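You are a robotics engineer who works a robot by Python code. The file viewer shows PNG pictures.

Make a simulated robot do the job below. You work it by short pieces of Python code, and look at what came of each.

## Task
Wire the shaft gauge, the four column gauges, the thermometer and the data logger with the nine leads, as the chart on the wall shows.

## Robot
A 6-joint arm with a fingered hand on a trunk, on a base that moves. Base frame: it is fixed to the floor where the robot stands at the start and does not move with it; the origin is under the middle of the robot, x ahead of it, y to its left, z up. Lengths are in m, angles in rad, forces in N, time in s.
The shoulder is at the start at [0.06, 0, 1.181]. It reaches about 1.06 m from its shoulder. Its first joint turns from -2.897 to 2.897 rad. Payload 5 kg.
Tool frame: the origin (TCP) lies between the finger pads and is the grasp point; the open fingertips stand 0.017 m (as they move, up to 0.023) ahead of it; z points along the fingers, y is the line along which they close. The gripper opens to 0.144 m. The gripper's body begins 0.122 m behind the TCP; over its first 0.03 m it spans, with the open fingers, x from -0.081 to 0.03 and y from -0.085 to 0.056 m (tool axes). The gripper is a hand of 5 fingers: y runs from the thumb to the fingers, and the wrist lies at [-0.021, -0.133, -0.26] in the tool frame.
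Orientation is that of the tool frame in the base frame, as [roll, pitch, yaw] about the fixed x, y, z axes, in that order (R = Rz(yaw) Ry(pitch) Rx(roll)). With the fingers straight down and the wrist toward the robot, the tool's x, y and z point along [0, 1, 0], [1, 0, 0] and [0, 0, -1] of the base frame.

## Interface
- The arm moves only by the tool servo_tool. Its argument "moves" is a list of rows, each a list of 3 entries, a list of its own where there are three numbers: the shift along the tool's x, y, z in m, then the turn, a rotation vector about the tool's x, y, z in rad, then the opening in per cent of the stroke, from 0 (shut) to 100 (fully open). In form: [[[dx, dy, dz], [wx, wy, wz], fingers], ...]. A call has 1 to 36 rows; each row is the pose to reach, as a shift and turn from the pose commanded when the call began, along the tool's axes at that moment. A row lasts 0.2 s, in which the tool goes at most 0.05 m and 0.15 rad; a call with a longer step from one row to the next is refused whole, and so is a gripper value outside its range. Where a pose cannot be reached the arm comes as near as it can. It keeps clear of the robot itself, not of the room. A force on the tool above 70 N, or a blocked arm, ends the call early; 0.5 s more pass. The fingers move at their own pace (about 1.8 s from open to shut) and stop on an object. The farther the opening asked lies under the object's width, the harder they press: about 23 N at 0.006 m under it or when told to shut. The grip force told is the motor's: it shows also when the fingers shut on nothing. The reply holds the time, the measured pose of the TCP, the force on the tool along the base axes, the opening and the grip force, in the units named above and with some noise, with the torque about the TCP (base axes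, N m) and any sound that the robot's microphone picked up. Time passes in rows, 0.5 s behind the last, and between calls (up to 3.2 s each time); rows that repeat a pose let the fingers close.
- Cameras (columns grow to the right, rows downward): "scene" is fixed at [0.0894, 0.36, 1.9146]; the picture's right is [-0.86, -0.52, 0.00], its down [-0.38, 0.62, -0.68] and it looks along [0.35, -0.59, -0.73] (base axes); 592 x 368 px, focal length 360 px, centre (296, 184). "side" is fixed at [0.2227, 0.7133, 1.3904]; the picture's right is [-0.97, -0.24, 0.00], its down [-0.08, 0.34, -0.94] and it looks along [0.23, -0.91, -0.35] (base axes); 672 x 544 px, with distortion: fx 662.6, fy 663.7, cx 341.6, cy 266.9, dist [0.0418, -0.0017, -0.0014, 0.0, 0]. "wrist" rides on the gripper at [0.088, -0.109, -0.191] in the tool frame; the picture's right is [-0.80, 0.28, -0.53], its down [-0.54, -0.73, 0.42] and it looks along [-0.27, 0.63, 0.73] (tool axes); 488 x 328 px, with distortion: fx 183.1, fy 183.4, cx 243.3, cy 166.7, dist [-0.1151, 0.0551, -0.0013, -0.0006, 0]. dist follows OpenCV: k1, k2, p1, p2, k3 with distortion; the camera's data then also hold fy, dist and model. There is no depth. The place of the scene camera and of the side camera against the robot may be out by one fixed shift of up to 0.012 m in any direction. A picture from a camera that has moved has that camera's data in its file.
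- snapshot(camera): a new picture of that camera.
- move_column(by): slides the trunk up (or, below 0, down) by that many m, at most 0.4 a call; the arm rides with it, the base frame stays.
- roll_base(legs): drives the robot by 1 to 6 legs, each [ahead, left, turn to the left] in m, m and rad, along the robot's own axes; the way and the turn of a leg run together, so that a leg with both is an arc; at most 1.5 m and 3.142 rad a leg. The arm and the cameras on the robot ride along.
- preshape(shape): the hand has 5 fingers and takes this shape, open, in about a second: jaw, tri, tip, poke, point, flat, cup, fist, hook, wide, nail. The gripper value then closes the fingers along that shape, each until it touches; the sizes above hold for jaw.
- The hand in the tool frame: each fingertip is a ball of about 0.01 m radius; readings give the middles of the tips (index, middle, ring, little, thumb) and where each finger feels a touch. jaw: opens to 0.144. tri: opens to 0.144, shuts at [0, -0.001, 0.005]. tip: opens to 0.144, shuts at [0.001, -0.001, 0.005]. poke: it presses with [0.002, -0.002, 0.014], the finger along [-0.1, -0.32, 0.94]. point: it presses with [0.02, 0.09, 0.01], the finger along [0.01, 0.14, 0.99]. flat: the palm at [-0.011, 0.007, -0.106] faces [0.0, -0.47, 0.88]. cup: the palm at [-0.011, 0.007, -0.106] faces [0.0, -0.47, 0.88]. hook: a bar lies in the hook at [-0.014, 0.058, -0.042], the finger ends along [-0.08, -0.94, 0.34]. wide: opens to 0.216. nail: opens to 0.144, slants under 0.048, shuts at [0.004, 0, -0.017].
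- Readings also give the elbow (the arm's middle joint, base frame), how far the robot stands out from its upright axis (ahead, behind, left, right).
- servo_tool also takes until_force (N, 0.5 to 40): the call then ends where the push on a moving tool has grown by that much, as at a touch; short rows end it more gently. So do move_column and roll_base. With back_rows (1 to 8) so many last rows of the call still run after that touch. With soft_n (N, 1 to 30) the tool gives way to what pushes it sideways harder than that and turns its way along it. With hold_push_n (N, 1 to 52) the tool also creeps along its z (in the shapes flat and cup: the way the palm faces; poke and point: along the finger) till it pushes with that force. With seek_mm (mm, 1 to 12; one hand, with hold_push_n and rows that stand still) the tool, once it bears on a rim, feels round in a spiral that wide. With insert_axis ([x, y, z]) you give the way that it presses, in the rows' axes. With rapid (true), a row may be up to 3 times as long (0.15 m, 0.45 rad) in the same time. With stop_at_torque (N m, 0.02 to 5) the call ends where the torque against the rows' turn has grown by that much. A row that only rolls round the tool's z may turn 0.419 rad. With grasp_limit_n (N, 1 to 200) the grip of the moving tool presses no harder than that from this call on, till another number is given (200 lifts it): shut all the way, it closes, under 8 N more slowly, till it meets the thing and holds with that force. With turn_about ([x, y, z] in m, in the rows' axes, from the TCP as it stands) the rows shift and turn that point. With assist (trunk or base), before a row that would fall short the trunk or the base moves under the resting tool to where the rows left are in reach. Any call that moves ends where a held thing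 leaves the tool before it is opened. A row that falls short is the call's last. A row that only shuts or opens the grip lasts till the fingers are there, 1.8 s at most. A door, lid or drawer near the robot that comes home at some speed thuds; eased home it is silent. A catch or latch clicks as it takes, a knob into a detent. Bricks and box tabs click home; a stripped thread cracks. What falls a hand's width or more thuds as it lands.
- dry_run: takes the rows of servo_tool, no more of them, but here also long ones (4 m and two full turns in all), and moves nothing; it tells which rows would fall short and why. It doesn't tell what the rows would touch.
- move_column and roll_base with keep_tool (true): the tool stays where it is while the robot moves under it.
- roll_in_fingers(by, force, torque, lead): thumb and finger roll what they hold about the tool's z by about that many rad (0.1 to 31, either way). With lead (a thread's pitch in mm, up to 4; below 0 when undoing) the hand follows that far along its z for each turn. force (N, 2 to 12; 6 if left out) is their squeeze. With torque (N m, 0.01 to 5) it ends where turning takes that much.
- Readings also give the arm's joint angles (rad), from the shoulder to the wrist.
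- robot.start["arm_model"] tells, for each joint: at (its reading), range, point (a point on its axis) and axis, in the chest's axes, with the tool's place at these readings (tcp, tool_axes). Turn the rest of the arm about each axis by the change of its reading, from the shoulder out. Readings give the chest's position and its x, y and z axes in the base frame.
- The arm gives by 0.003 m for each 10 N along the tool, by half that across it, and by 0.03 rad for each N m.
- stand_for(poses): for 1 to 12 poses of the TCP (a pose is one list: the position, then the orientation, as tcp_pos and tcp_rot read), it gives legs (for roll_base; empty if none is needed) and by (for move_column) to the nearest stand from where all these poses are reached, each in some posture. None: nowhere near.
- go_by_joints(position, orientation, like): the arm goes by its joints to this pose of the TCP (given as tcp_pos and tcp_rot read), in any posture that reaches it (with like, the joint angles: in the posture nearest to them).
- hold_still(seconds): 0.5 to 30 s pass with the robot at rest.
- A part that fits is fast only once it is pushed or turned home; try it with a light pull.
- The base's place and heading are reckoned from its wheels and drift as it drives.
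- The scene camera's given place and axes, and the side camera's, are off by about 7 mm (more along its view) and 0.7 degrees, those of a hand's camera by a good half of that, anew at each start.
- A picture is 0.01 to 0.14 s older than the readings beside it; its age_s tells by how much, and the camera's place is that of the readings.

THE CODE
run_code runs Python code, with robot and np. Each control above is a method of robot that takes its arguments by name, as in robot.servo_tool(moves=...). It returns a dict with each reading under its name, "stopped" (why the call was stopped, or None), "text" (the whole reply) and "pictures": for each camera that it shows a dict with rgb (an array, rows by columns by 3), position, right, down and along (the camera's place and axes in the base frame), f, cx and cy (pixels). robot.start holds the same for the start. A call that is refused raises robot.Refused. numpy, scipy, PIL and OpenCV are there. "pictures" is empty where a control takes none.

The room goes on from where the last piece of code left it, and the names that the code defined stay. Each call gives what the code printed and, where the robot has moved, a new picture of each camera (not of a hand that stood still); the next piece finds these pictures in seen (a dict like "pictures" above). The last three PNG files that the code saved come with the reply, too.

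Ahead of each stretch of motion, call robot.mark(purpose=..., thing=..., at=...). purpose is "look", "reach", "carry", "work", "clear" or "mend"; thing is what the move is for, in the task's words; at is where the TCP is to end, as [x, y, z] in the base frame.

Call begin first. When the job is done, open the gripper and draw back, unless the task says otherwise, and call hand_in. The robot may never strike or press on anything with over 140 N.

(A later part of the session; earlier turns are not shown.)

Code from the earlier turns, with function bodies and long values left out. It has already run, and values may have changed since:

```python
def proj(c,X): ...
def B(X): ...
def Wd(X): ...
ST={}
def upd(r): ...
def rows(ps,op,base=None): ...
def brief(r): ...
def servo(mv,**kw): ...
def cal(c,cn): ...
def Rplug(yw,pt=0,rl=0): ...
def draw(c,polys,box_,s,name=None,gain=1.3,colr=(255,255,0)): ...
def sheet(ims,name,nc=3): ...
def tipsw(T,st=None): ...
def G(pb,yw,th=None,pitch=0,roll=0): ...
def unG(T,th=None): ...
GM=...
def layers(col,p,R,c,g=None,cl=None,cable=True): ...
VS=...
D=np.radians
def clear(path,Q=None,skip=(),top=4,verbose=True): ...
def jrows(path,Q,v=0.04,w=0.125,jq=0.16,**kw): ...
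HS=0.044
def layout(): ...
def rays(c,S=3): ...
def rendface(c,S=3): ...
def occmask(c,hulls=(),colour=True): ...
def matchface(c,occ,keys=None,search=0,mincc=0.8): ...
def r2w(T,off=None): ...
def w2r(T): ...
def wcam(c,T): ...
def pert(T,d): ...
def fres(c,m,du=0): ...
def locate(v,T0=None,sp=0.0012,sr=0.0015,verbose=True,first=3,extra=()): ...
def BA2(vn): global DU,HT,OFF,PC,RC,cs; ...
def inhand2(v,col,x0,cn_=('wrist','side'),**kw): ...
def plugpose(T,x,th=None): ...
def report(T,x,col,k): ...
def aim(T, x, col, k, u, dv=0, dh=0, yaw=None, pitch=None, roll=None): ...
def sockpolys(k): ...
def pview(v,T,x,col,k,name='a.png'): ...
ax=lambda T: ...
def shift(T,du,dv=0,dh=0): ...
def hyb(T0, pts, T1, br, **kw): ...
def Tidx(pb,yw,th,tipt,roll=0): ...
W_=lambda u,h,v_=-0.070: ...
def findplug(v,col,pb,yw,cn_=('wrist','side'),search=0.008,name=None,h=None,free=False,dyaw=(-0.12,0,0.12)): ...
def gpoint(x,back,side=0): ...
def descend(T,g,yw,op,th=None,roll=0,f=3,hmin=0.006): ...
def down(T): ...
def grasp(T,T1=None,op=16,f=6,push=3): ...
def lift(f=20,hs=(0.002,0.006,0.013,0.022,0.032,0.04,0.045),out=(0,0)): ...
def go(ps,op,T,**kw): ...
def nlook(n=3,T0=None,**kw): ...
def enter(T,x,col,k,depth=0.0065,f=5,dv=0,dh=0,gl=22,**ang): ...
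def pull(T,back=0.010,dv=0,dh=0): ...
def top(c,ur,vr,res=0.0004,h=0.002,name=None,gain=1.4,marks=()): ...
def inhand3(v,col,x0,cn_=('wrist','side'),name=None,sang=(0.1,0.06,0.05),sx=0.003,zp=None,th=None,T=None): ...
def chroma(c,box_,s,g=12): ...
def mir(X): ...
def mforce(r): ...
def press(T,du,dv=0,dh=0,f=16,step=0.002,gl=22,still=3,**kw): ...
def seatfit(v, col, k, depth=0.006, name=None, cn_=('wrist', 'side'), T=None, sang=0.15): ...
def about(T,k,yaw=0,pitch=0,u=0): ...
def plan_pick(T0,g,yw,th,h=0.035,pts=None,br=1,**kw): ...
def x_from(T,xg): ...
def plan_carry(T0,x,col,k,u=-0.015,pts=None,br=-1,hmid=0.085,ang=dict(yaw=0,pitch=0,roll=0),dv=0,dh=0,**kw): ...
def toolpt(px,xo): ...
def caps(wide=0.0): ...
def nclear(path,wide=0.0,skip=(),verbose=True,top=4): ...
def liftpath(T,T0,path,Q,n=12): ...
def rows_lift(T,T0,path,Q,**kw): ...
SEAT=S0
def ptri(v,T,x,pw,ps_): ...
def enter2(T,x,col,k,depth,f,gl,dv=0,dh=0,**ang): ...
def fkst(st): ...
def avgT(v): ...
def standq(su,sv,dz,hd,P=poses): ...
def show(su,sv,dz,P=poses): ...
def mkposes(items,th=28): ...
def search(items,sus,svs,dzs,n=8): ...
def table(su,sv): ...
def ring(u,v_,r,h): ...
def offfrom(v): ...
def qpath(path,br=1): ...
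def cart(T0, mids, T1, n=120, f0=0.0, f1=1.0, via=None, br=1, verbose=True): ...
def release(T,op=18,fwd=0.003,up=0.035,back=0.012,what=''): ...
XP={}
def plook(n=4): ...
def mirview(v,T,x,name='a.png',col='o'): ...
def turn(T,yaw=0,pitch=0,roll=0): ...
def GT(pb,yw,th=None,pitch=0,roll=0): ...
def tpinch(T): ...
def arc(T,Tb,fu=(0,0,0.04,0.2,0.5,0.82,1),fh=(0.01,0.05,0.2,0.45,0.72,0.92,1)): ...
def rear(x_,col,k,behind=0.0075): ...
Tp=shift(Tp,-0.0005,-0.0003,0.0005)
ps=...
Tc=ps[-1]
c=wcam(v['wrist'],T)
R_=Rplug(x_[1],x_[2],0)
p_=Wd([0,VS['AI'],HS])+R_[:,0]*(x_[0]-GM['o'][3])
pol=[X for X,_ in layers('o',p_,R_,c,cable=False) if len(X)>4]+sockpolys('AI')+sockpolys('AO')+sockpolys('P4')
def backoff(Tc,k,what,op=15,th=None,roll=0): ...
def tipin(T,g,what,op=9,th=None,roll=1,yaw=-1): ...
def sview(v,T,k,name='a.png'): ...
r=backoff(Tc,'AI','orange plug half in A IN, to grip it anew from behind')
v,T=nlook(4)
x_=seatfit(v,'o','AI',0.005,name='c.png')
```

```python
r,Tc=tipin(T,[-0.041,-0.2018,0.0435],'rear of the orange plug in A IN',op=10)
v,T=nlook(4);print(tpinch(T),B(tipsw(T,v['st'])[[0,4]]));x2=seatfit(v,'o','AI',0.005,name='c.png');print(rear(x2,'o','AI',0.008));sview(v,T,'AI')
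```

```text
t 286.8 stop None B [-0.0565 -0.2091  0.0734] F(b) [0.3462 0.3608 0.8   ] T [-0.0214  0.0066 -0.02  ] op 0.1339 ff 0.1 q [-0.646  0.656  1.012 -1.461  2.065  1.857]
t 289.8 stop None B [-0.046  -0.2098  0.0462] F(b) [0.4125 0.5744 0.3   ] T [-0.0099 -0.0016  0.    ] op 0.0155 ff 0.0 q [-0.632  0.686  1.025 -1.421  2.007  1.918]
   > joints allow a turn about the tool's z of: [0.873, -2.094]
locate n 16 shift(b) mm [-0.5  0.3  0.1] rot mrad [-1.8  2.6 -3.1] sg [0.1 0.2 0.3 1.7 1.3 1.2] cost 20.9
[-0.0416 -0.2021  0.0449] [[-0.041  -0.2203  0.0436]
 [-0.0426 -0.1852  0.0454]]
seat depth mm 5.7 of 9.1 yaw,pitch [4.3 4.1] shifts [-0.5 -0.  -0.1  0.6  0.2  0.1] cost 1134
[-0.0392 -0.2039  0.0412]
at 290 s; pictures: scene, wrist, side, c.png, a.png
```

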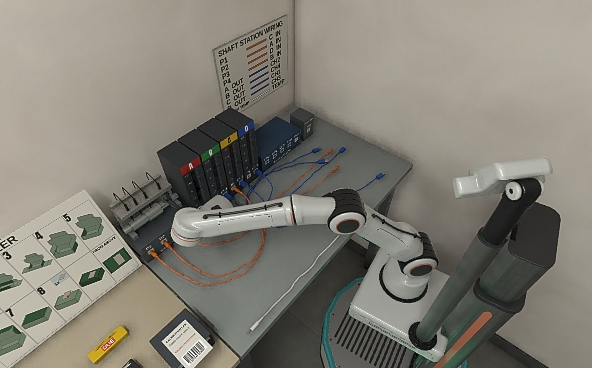

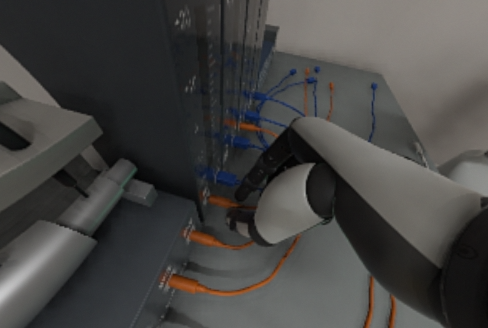

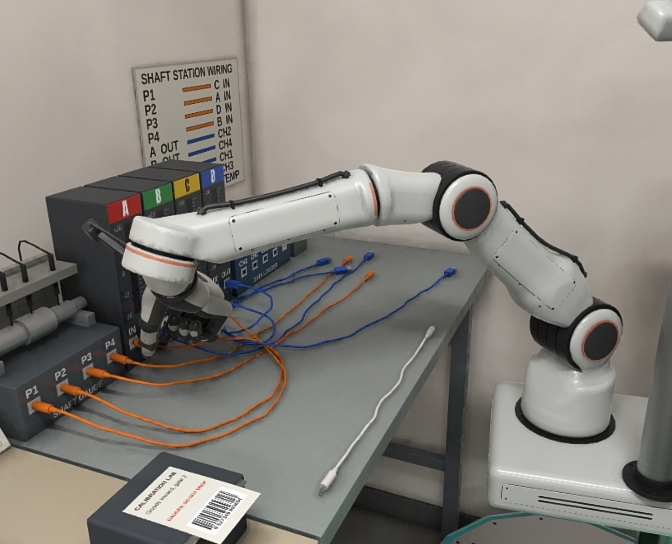

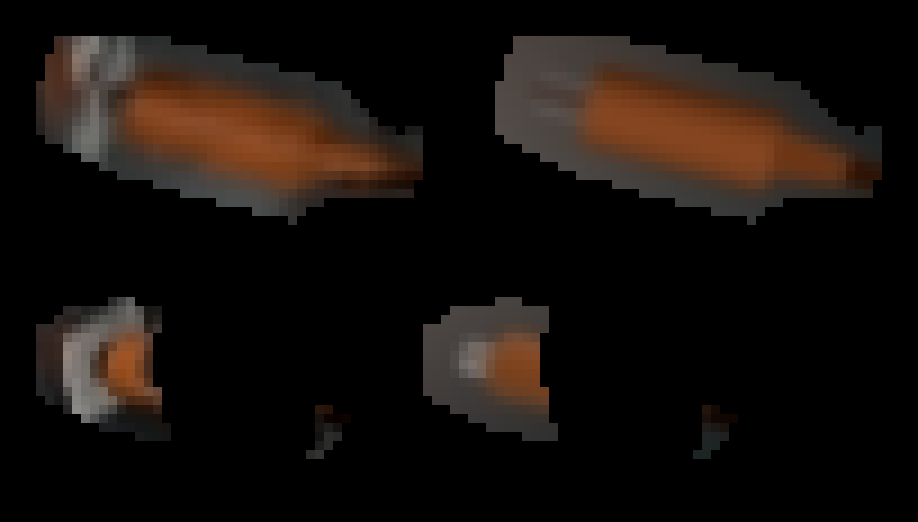

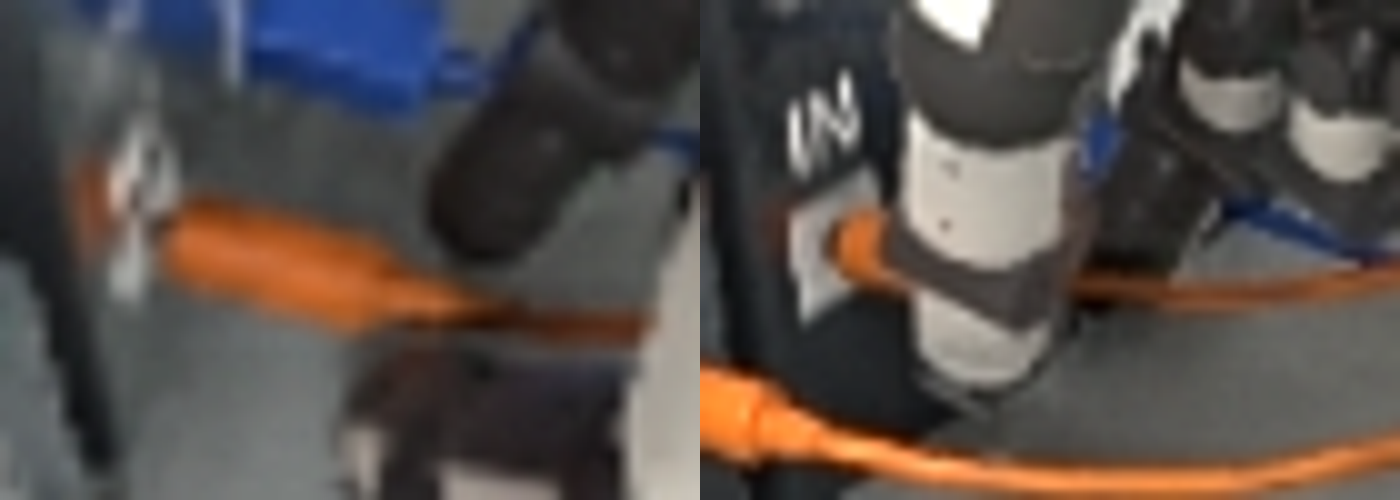

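```python
def shove(T,k,du,what,dv0=0,dh0=0,dv=0.0038,dh=0.0,op=10,gl=16,f=19):
    T1=shift(T,0.0008,dv0,dh0)
    ps=[T1,T1,T1]+[shift(T1,du*a,dv*b,dh*min(1,2*b)) for a,b in ((0.18,0.25),(0.38,0.62),(0.6,0.88),(0.82,1),(1,1),(1,1),(1,1))]
    robot.mark(purpose='work',thing=what,at=[float(x) for x in w2r(shift(T1,du-0.004,dv))[0]])
    r=servo(rows(ps,[op]+[0]*(len(ps)-1),T),until_force=f,grasp_limit_n=gl);print(r['fingertips'][0],r['fingertips'][4]);return r,ps[-1]
r,Tc=shove(T,'AI',0.0108,'orange plug of the P2 lead into A IN',dv0=0.0004,dh=0.0006)
v,T=nlook(4);print(tpinch(T),tpinch(Tc),B(tipsw(T,v['st'])[[0,4]]));x2=seatfit(v,'o','AI',0.008,name='c.png');print(rear(x2,'o','AI',0.008));sview(v,T,'AI')
```

```text
t 292.7 stop None B [-0.0384 -0.2056  0.0464] F(b) [-12.665   -2.4833  -0.4   ] T [ 0.0116  0.0526 -0.09  ] op 0.0001 ff 15.9 q [-0.625  0.726  0.958 -1.433  2.037  1.878]
   > mean force: [-12.88, -0.09, 0.03]
   > touch: [[0.0022, 0.0039, 0.0062], -, -, -, [-0.0012, -0.0026, 0.0045]]
   > joints allow a turn about the tool's z of: [0.524, -2.094]
   > heard: snap
[0.0021, 0.0094, 0.0057] [-0.0015, -0.011, 0.0041]
locate n 13 shift(b) mm [-0.6  0.   0.3] rot mrad [-1.2  1.5 -2. ] sg [0.1 0.2 0.3 1.6 1.3 1. ] cost 15.2
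[-0.0345 -0.1985  0.0449] [-0.03   -0.1979  0.0455] [[-0.0332 -0.2089  0.0443]
 [-0.0366 -0.1884  0.0442]]
seat depth mm 9.3 of 9.1 yaw,pitch [-2.9 -2.3] shifts [-0.   0.1 -0.1  0.  -0.   0.1] cost 760
[-0.0357 -0.1992  0.0455]
at 293 s; pictures: scene, wrist, side, c.png, a.png
```

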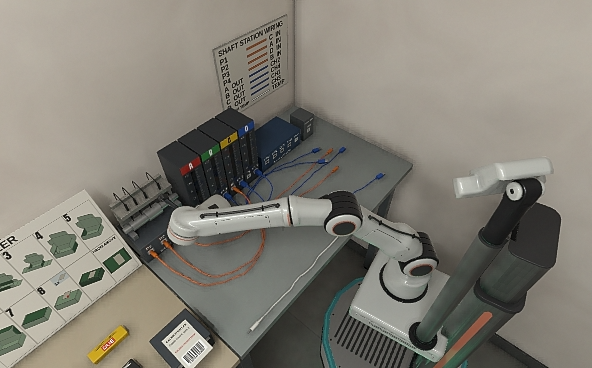

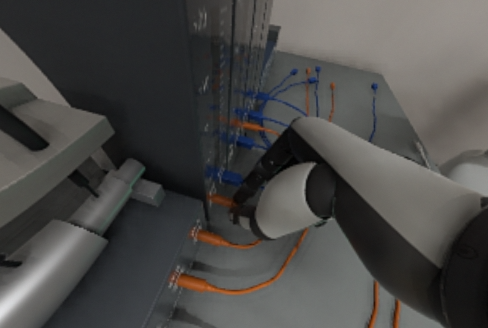

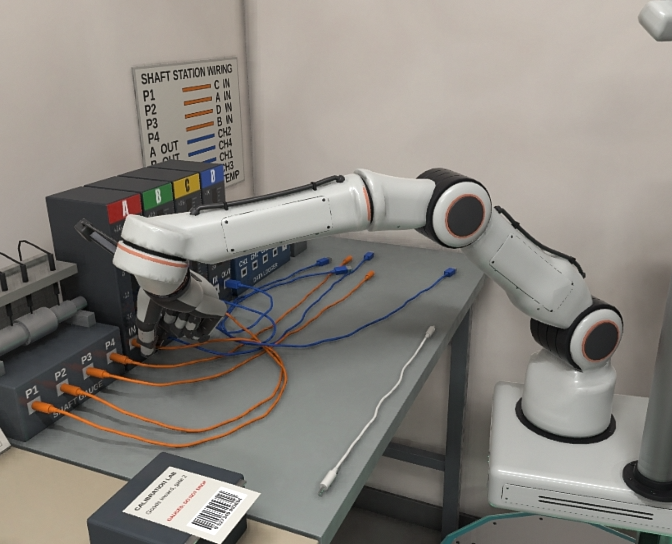

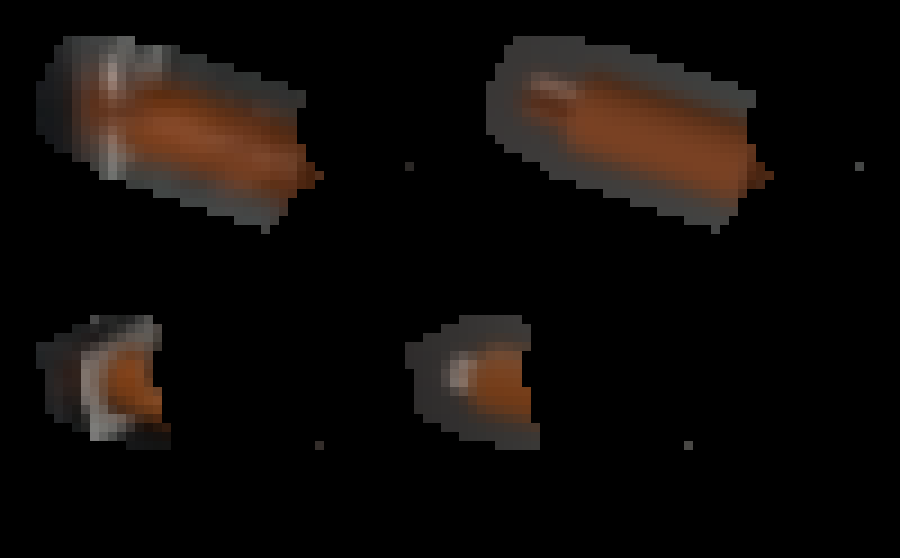

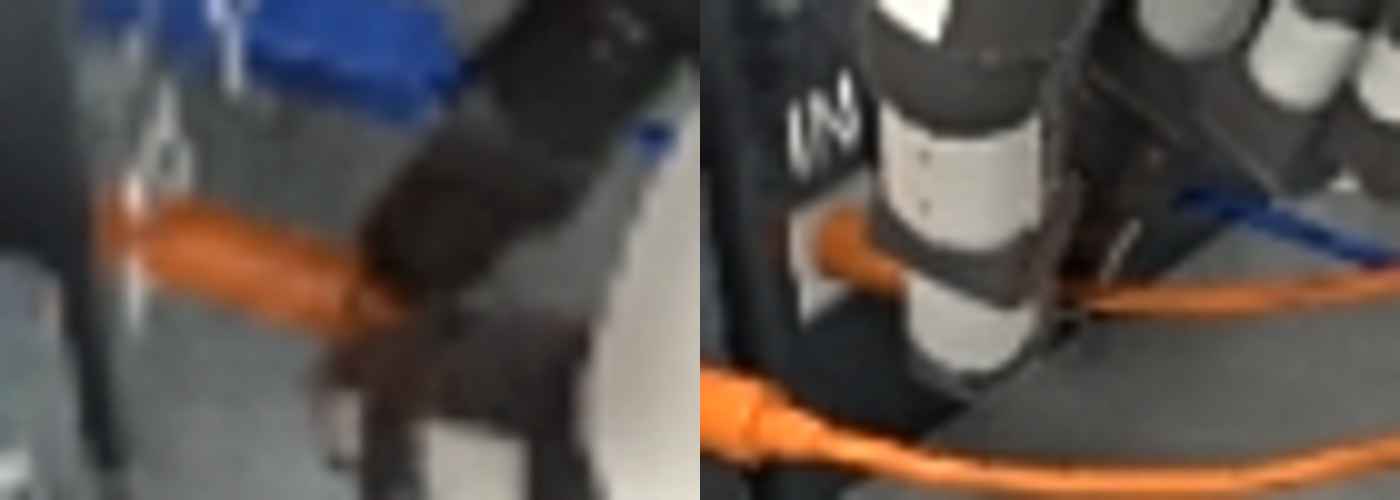

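```python
f_=pull(Tc,0.0095,-0.003,-0.0006);Tc=shift(Tc,-0.0095,-0.003,-0.0006);print(mforce(ST).round(1),ST['fingertips'][0],ST['fingertips'][4])
v,T=nlook(3);print(tpinch(T),tpinch(Tc));x2=seatfit(v,'o','AI',0.008)
def letgo(Tc,what,dv=0,op=11,fwd=0.003,shape='nail',back=0.02,up=0.036):
    T1=shift(Tc,fwd,dv,0);Tb=shift(T1,-back,0,up)
    robot.mark(purpose='clear',thing=what,at=[float(x) for x in w2r(Tb)[0]])
    r=servo(rows([T1,T1]+arc(T1,Tb,fu=(0.06,0.25,0.55,0.85,1),fh=(0.14,0.43,0.74,0.93,1)),op,Tc))
    if shape: r=upd(robot.preshape(shape=shape));brief(r)
    return r
if mforce(ST)[0]>2.5 and x2[0]>0.008:
    SEAT['AI']='o';letgo(Tc,'orange plug seated in A IN')
    v,T=nlook(4);print(unG(T))
    XP['R5']=findplug(v,'o',(-0.2135,-0.736),D(-94),cn_=('side',),name='c.png')
    top(cal(v['side'],'side'),(-0.46,0.02),(0.05,-0.95),res=0.0008,name='a.png')
```

```text
t 293.8 stop None B [-0.0409 -0.2095  0.0466] F(b) [6.8899 0.6237 0.4   ] T [ 0.0049 -0.0296 -0.01  ] op 0.0 ff 16.8 q [-0.628  0.695  1.012 -1.422  2.005  1.916]
   > mean force: [5.96, -0.67, 0.18]
   > touch: [[0.0033, 0.002, 0.0059], -, -, -, [0.0008, -0.0033, 0.0053]]
   > joints allow a turn about the tool's z of: [0.698, -2.094]
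[6.  0.3 0.2] [0.0016, 0.0092, 0.0054] [0.0002, -0.0124, 0.0048]
locate n 16 shift(b) mm [-1.8  0.6  0.7] rot mrad [-0.3  2.6  0.3] sg [0.1 0.2 0.3 1.3 1.7 0.9] cost 21.0
[-0.037  -0.2017  0.0448] [-0.0395 -0.2009  0.0449]
seat depth mm 9.0 of 9.1 yaw,pitch [3.1 3.6] shifts [-0.1 -0.1  0.1  0.  -0.1  0.3] cost 856
t 295.5 stop None B [-0.0612 -0.2102  0.0826] F(b) [ 0.2282 -0.7733  0.3   ] T [ 0.023  -0.0165  0.    ] op 0.0141 ff 0.1 q [-0.648  0.641  1.011 -1.464  2.086  1.847]
   > joints allow a turn about the tool's z of: [0.698, -2.094]
t 296.4 stop None B [-0.0605 -0.2089  0.0816] F(b) [ 0.2621 -0.3623 -0.2   ] T [ 0.0131 -0.0181 -0.01  ] op 0.1337 ff 0.1 q [-0.648  0.644  1.009 -1.466  2.089  1.843]
locate n 19 shift(b) mm [-0.1  0.2  0.1] rot mrad [ 0.5  1.9 -0.7] sg [0.1 0.2 0.3 1.4 1.2 1. ] cost 18.2
(array([-0.0648, -0.2023,  0.0996]), array([-1.1451, -0.2449,  0.7276]))
plug front [-0.2143 -0.7322  0.005 ] yaw,pitch,roll [-92.7   0.    0. ] cost 133 n [211]
at 297 s; pictures: scene, wrist, side, c.png, a.png
```

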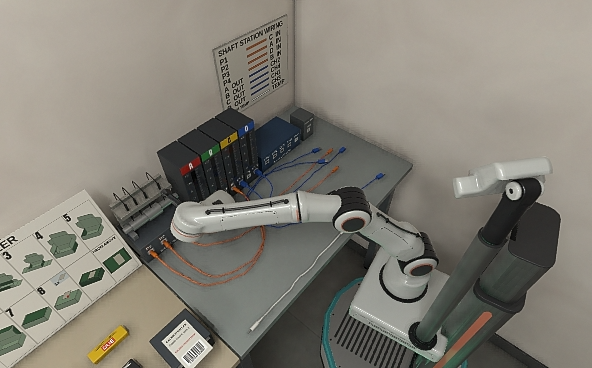

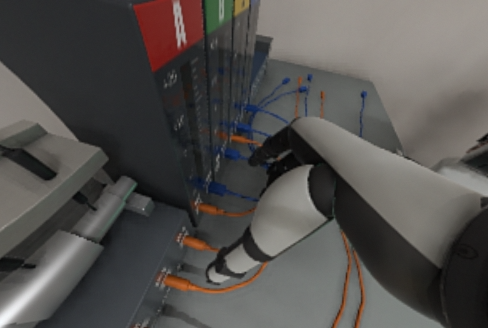

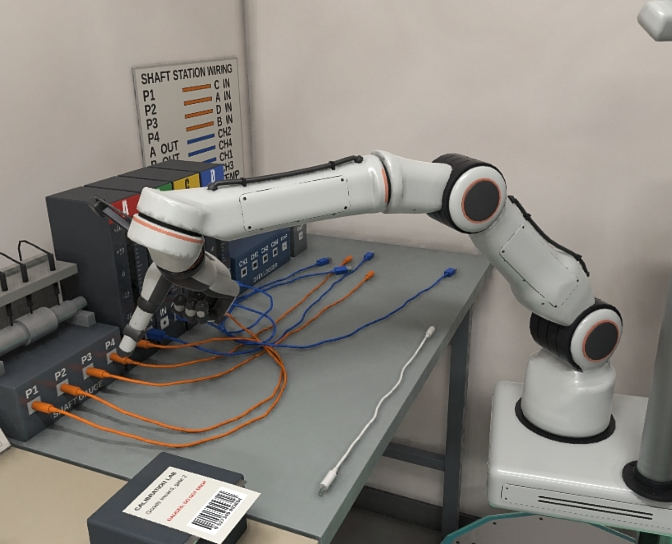

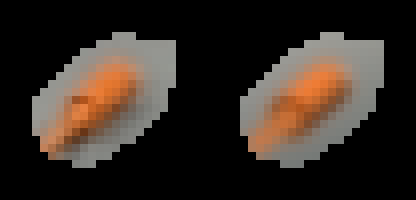

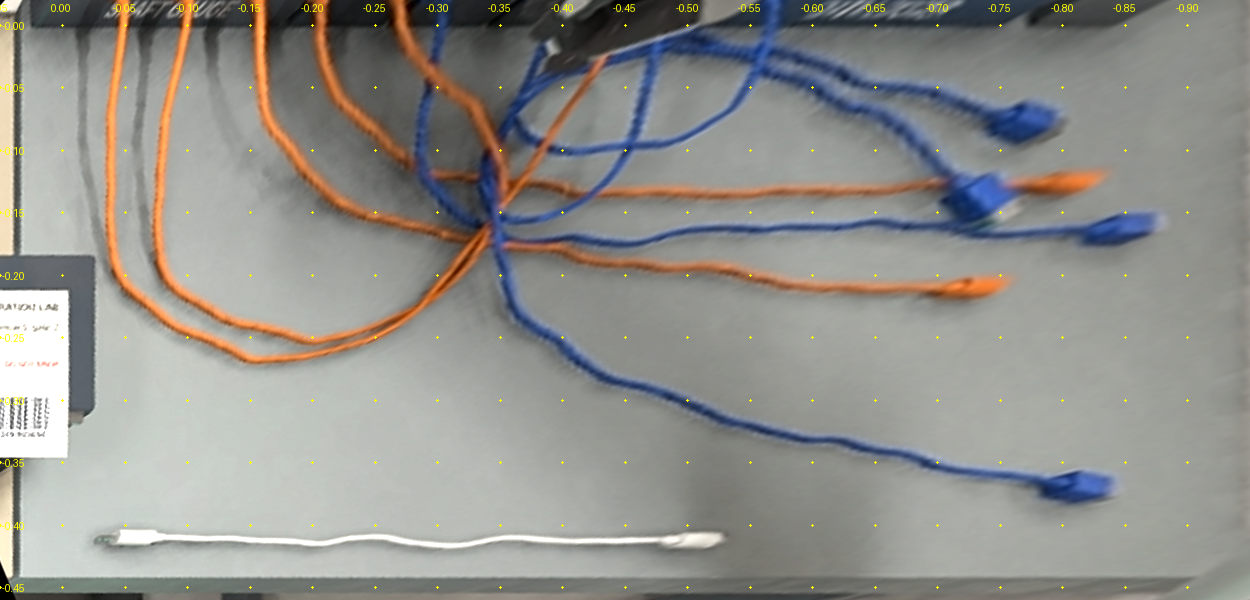

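```python
xg=np.array([-0.2125,-0.733,D(-92),0.005,0,0]);g=gpoint(xg,0.0245);yw=xg[2]-D(3.5)
T1=G([*g,0.032],yw)
path,Q=cart(T,[(-0.125,-0.32,0.1),(-0.19,-0.52,0.09),(-0.21,-0.66,0.065)],T1,f0=0.15,f1=0.98)
ps=jrows(path,Q);print(len(ps))
Tp=G([*g,0.0105],yw);print(qpath([Tp])[0].round(2));clear([Tp],top=6)
```

```text
clear [(('wrist', 'cols'), 0.024, 107), (('lit', 'table'), 0.028, 119), (('ring', 'table'), 0.033, 119), (('ring2', 'table'), 0.037, 119), (('mid', 'table'), 0.038, 119)]
plug clear mm [(('thumb', 'AI'), 47.5, 0), (('idx', 'AI'), 47.7, 0), (('idx', 'AO'), 49.9, 3), (('idx2', 'AO'), 52.6, 0)]
qmin [-0.65  0.25  1.02 -1.46  1.91  1.85] qmax [ 0.23  0.63  1.59 -1.34  2.53  2.4 ]
19
[ 0.23  0.46  0.    1.51 -1.28  2.37  2.47]
clear [(('lit', 'table'), 0.006, 0), (('ring', 'table'), 0.012, 0), (('ring2', 'table'), 0.016, 0), (('mid', 'table'), 0.016, 0), (('mid2', 'table'), 0.019, 0), (('lit2', 'table'), 0.019, 0)]
at 297 s; pictures: none, as the robot has not moved
```

```python
robot.mark(purpose='reach',thing='free orange plug of the P3 lead',at=[float(x) for x in w2r(G([*g,0.0105],yw))[0]])
r=go(ps,13.5,T)
v,T=plook(4);print(unG(T))
xg=findplug(v,'o',xg[:2],xg[2],cn_=('wrist',),name='b.png');print(x_from(T,xg))
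for k,col in (('R2','b'),('R3','o'),('R4','b'),('R1','b')):
    x0_=XP.get(k,np.array([-0.15,-0.735,D(-143)]))
    XP[k]=findplug(v,col,x0_[:2],x0_[2],cn_=('wrist',),name='c.png' if k=='R2' else None,free=(k=='R2'),h=0.008 if k=='R2' else None)
top(wcam(v['wrist'],T),(-0.26,-0.04),(-0.62,-0.9),res=0.0003,h=0.004,name='a.png',gain=1.8)
```

```text
t 301.9 stop None B [-0.217  -0.72    0.0124] F(b) [-0.3153 -1.1664 -0.7   ] T [ 0.0081 -0.0493  0.02  ] op 0.0198 ff 0.1 q [ 0.229  0.452  1.477 -1.34   2.449  2.395]
   > joints allow a turn about the tool's z of: [0.524, -3.142]
(array([-0.2104, -0.711 ,  0.0302]), array([-95.4174,  -0.2321,  -0.2006]))
plug front [-0.2108 -0.7342  0.005 ] yaw,pitch,roll [-90.3   0.    0. ] cost 171 n [408]
[ 0.0233  0.0018 -0.0251  0.09    0.0043  0.0031]
plug front [-0.1498 -0.7288  0.009 ] yaw,pitch,roll [-131.2   -1.    16.3] cost 545 n [1054]
plug front [-0.128  -0.8069  0.005 ] yaw,pitch,roll [-90.6   0.    0. ] cost 219 n [797]
plug front [-0.1642 -0.8494  0.0042] yaw,pitch,roll [-89.6   0.    0. ] cost 257 n [887]
plug front [-0.0834 -0.7717  0.0042] yaw,pitch,roll [-108.1    0.     0. ] cost 303 n [1153]
at 302 s; pictures: scene, wrist, side, b.png, c.png, a.png
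```

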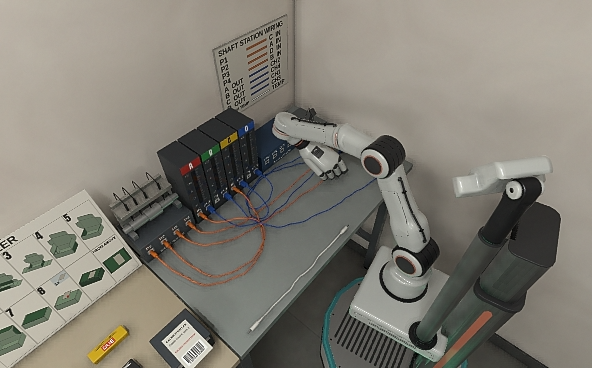

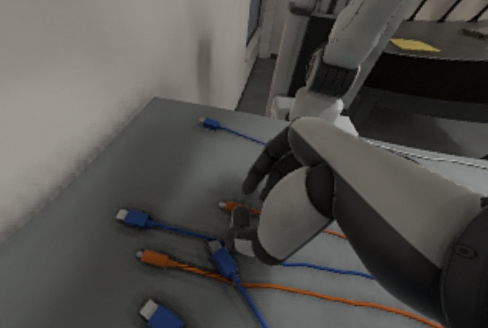

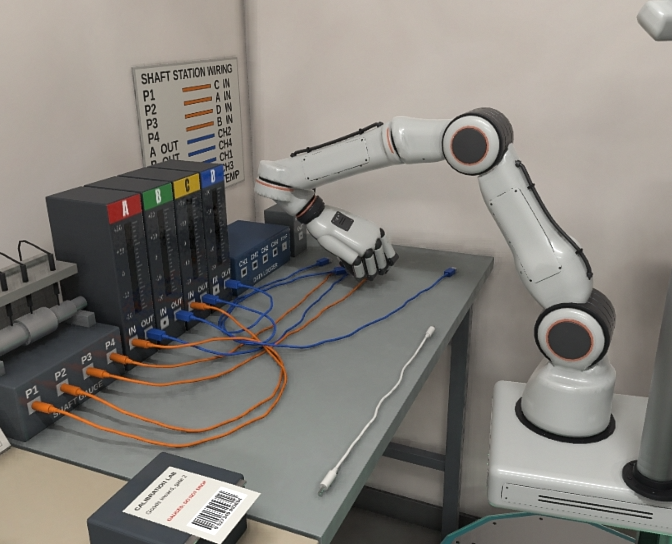

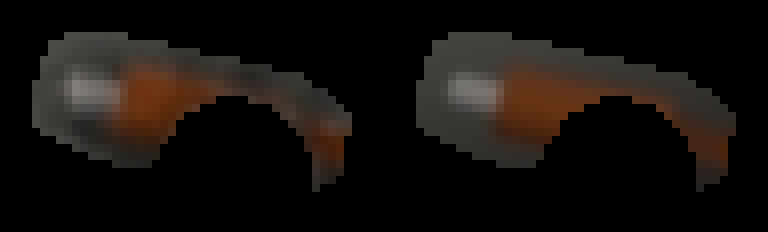

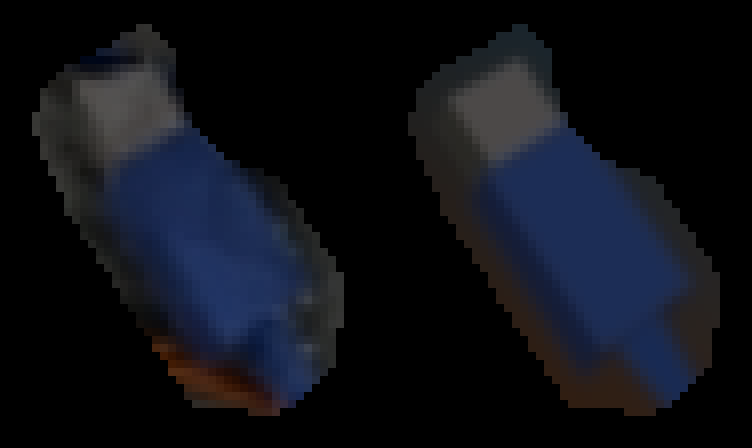

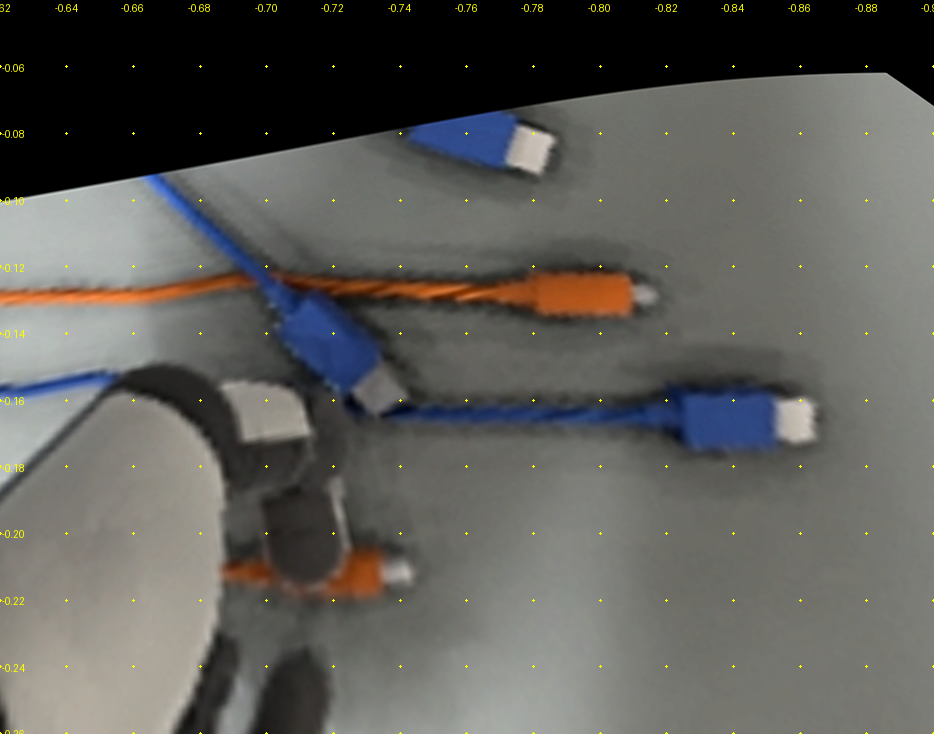

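```python
g=gpoint(xg,0.025);yw=D(-88.5)
r=descend(T,g,yw,12.5)
v,T=plook(3);print(unG(T))
xg2=findplug(v,'o',xg[:2],xg[2],cn_=('wrist',),search=0,name='b.png');print(x_from(T,xg2))
print(findplug(v,'b',XP['R2'][:2],XP['R2'][2],cn_=('wrist',),free=True,h=0.008,search=0))
```

```text
t 304.4 stop stopped in row 10: the force on the tool changed by as much as was asked; the commanded pose now lies on the row's line, as far along as the tool got B [-0.2172 -0.7158 -0.0061] F(b) [-0.1781  1.0855  1.    ] T [0.0018 0.051  0.    ] op 0.0185 ff 0.1 q [ 0.195  0.417  1.578 -1.265  2.274  2.471]
   > touch: [[-0.0013, 0.0129, -0.0071], -, -, -, -]
   > joints allow a turn about the tool's z of: [0.524, -2.967]
   > stopped in row 10: the force on the tool changed by as much as was asked; the commanded pose now lies on the row's line, as far along as the tool got
(array([-0.2111, -0.7066,  0.0111]), array([-88.4799,  -0.0515,   0.1826]))
plug front [-0.2109 -0.7337  0.005 ] yaw,pitch,roll [-88.6   0.    0. ] cost 252 n [563]
[ 0.0271 -0.0006 -0.0061 -0.0017  0.0009 -0.0032]
plug front [-0.1496 -0.7273  0.0114] yaw,pitch,roll [-131.7   -4.2   17.1] cost 603 n [1244]
[-0.1496 -0.7273 -2.2983  0.0114 -0.0726  0.2989]
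at 304 s; pictures: scene, wrist, side, b.png
```

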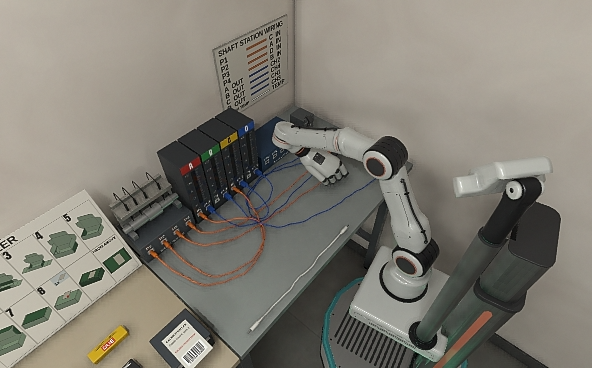

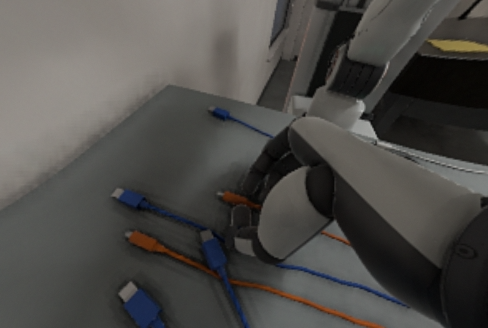

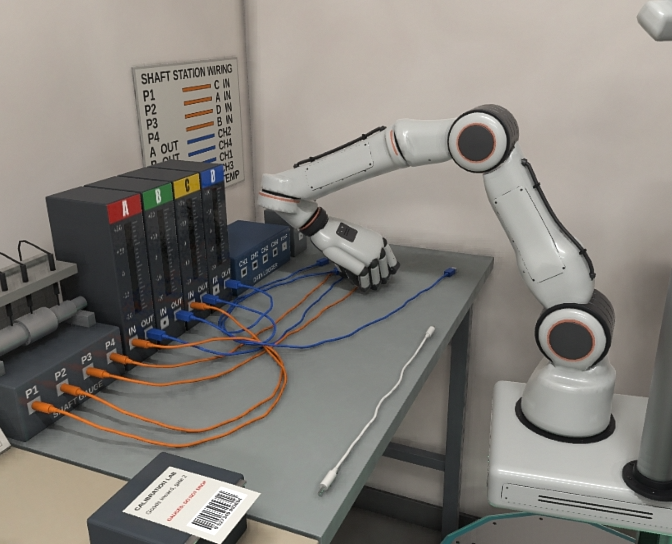

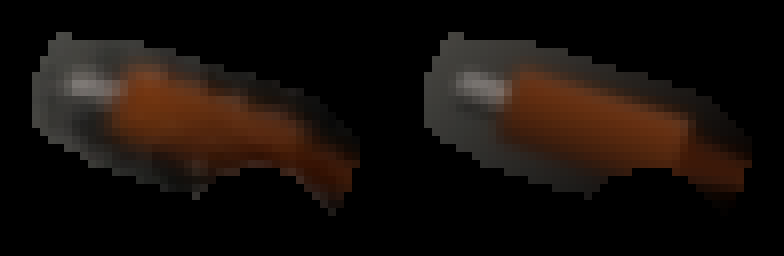

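```python
g=gpoint(xg2,0.0248);ub,e=unG(T);T1=shift(T,g[0]-ub[0],g[1]-ub[1],0)
r=grasp(T,T1,op=12.5,f=4)
v,T=plook(4);print(unG(T))
xg3=findplug(v,'o',xg2[:2],xg2[2],cn_=('wrist',),search=0,name='b.png');xh=x_from(T,xg3);print(xh)
x0=np.array([xh[0]+0.0005,0.0018,-0.0068,D(2),D(1.8),0])
T1=aim(T,x0,'o','DI',-0.014,dh=0.0008,yaw=1,pitch=-1,roll=0);print(unG(T1))
T0=shift(T,0,0,0.025)
path,Q=cart(T0,[(-0.225,-0.64,0.07),(-0.2,-0.52,0.08),(-0.115,-0.447,0.066)],T1,f0=0.03,f1=0.85)
Te=aim(T,x0,'o','DI',0.0055,yaw=0,pitch=-4,roll=0);print(unG(Te));clear([Te]);nclear([Te])
```

```text
t 306.2 stop None B [-0.2173 -0.7194 -0.007 ] F(b) [-0.6568  0.2976  2.4   ] T [0.0296 0.0049 0.01  ] op 0.0064 ff 2.9 q [ 0.201  0.417  1.58  -1.264  2.265  2.475]
   > mean force: [-0.1, -0.29, 1.8]
   > touch: [[0.0025, 0.0065, -0.0122], -, -, -, [-0.0001, -0.0095, -0.0126]]
   > joints allow a turn about the tool's z of: [0.524, -2.967]
[0.004, 0.0121, -0.0155] [0.0045, -0.0161, -0.019]
(array([-0.2117, -0.71  ,  0.0101]), array([-88.5274,  -0.0815,   0.18  ]))
plug front [-0.2114 -0.7341  0.005 ] yaw,pitch,roll [-91.3   0.    0. ] cost 274 n [434]
[ 0.024  -0.0002 -0.005  -0.0483  0.0016 -0.0031]
(array([-0.0473, -0.4425,  0.053 ]), array([-1.0024, -2.7983, -0.0978]))
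clear [(('cam', 'cols'), 0.029, 119), (('lit', 'table'), 0.031, 0), (('ring', 'table'), 0.036, 0), (('thumb', 'cols'), 0.036, 119), (('ip', 'cols'), 0.037, 119)]
plug clear mm [(('thumb', 'CO'), 2.7, 119), (('idx', 'DO'), 3.7, 119), (('idx2', 'DO'), 3.7, 119), (('thumb', 'CI'), 23.7, 119)]
qmin [-0.37  0.06  1.55 -1.36  1.53  2.02] qmax [ 0.21  0.39  1.86 -1.26  2.37  2.39]
(array([-0.0273, -0.4419,  0.0539]), array([-2.0103, -5.7965, -0.2031]))
clear [(('cam', 'cols'), -0.004, 0), (('ip', 'cols'), 0.016, 0), (('thumb', 'cols'), 0.016, 0), (('idx', 'cols'), 0.018, 0)]
plug clear mm [(('thumb', 'CO'), -1.0, 0), (('idx', 'DO'), -0.0, 0), (('idx2', 'DO'), 1.7, 0), (('mid', 'DO'), 16.0, 0)]
at 306 s; pictures: scene, wrist, side, b.png
```

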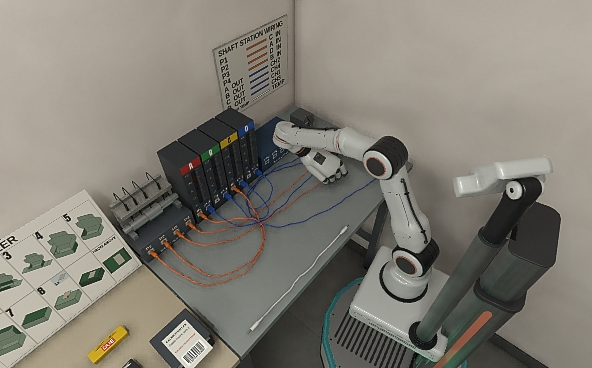

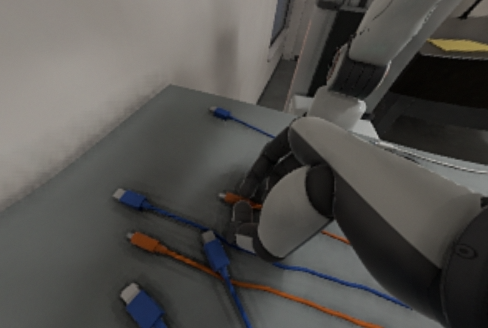

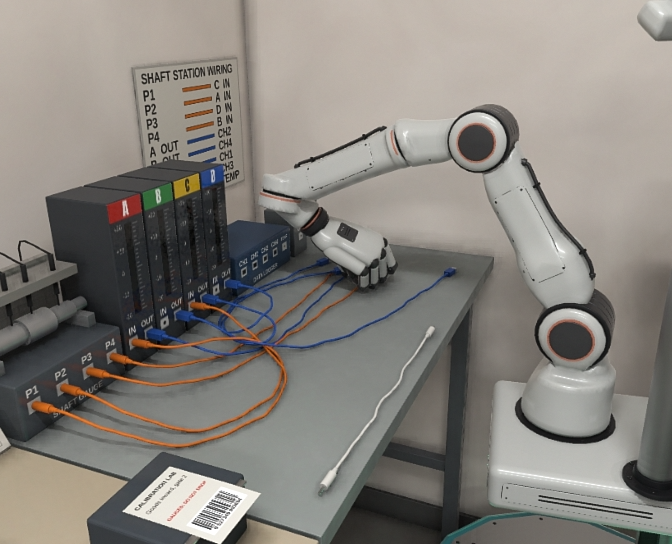

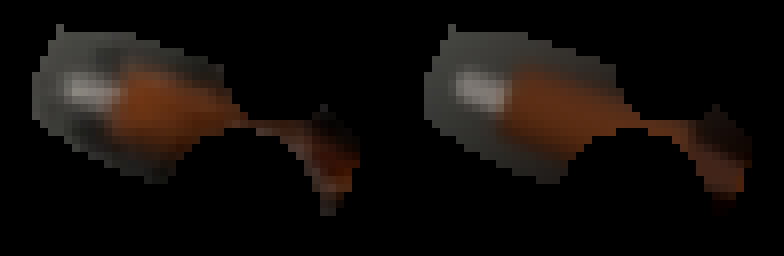

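```python
x0=np.array([xh[0]+0.0005,0.0003,-0.0068,D(-1),D(1.8),0])
T1=aim(T,x0,'o','DI',-0.014,dh=0.0008,yaw=-1,pitch=0.5,roll=0);print(unG(T1))
path,Q=cart(T0,[(-0.225,-0.64,0.07),(-0.2,-0.52,0.08),(-0.115,-0.447,0.066)],T1,f0=0.03,f1=0.85,verbose=False)
ps=rows_lift(T,T0,path,Q,v=0.035);print(len(ps))
robot.mark(purpose='carry',thing='orange plug of the P3 lead to D IN',at=[float(x) for x in w2r(aim(T,x0,'o','DI',0.0045,yaw=0,pitch=0,roll=0))[0]])
mv=rows(ps,0,T);assert robot.dry_run(moves=mv)['text'].startswith('every')
r=servo(mv,grasp_limit_n=4);print(r['fingertips'][0],r['fingertips'][4])
v,T=nlook(6);print(unG(T))
x=inhand3(v,'o',x0,name='b.png');report(T,x,'o','DI');pview(v,T,x,'o','DI')
```

```text
(array([-0.0475, -0.4411,  0.0521]), array([ 0.0003, -1.2998,  0.0227]))
20
t 311.3 stop None B [-0.0451 -0.4468  0.0331] F(b) [-1.1001  0.5289  0.4   ] T [-0.0082 -0.0115 -0.04  ] op 0.0043 ff 3.0 q [-0.305  0.272  1.67  -1.26   1.489  2.061]
   > touch: [[-0.0001, 0.0037, -0.0081], -, -, -, [0.001, -0.0063, -0.0074]]
   > joints allow a turn about the tool's z of: [1.92, -1.571]
[0.0048, 0.0106, -0.0157] [0.004, -0.0149, -0.0189]
locate n 15 shift(b) mm [-0.2 -0.7 -0.2] rot mrad [-1.1  2.3 -0.2] sg [0.1 0.2 0.3 1.2 1.7 0.9] cost 6.5
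(array([-0.0466, -0.4397,  0.0506]), array([-0.1204, -1.4654,  0.0626]))
in hand mm [23.9  1.3 -6.1] [0.5 2.9 0. ] at pinch y,z [ 1.2 -7.3] prior [ 0.9 -6.3] shift [-0.   0.  -0.1] cost 537
tip-socket mm [-13.8   2.7   0.1] yaw,pitch,roll [0.3 1.4 0.1]
at 311 s; pictures: scene, wrist, side, b.png, a.png
```

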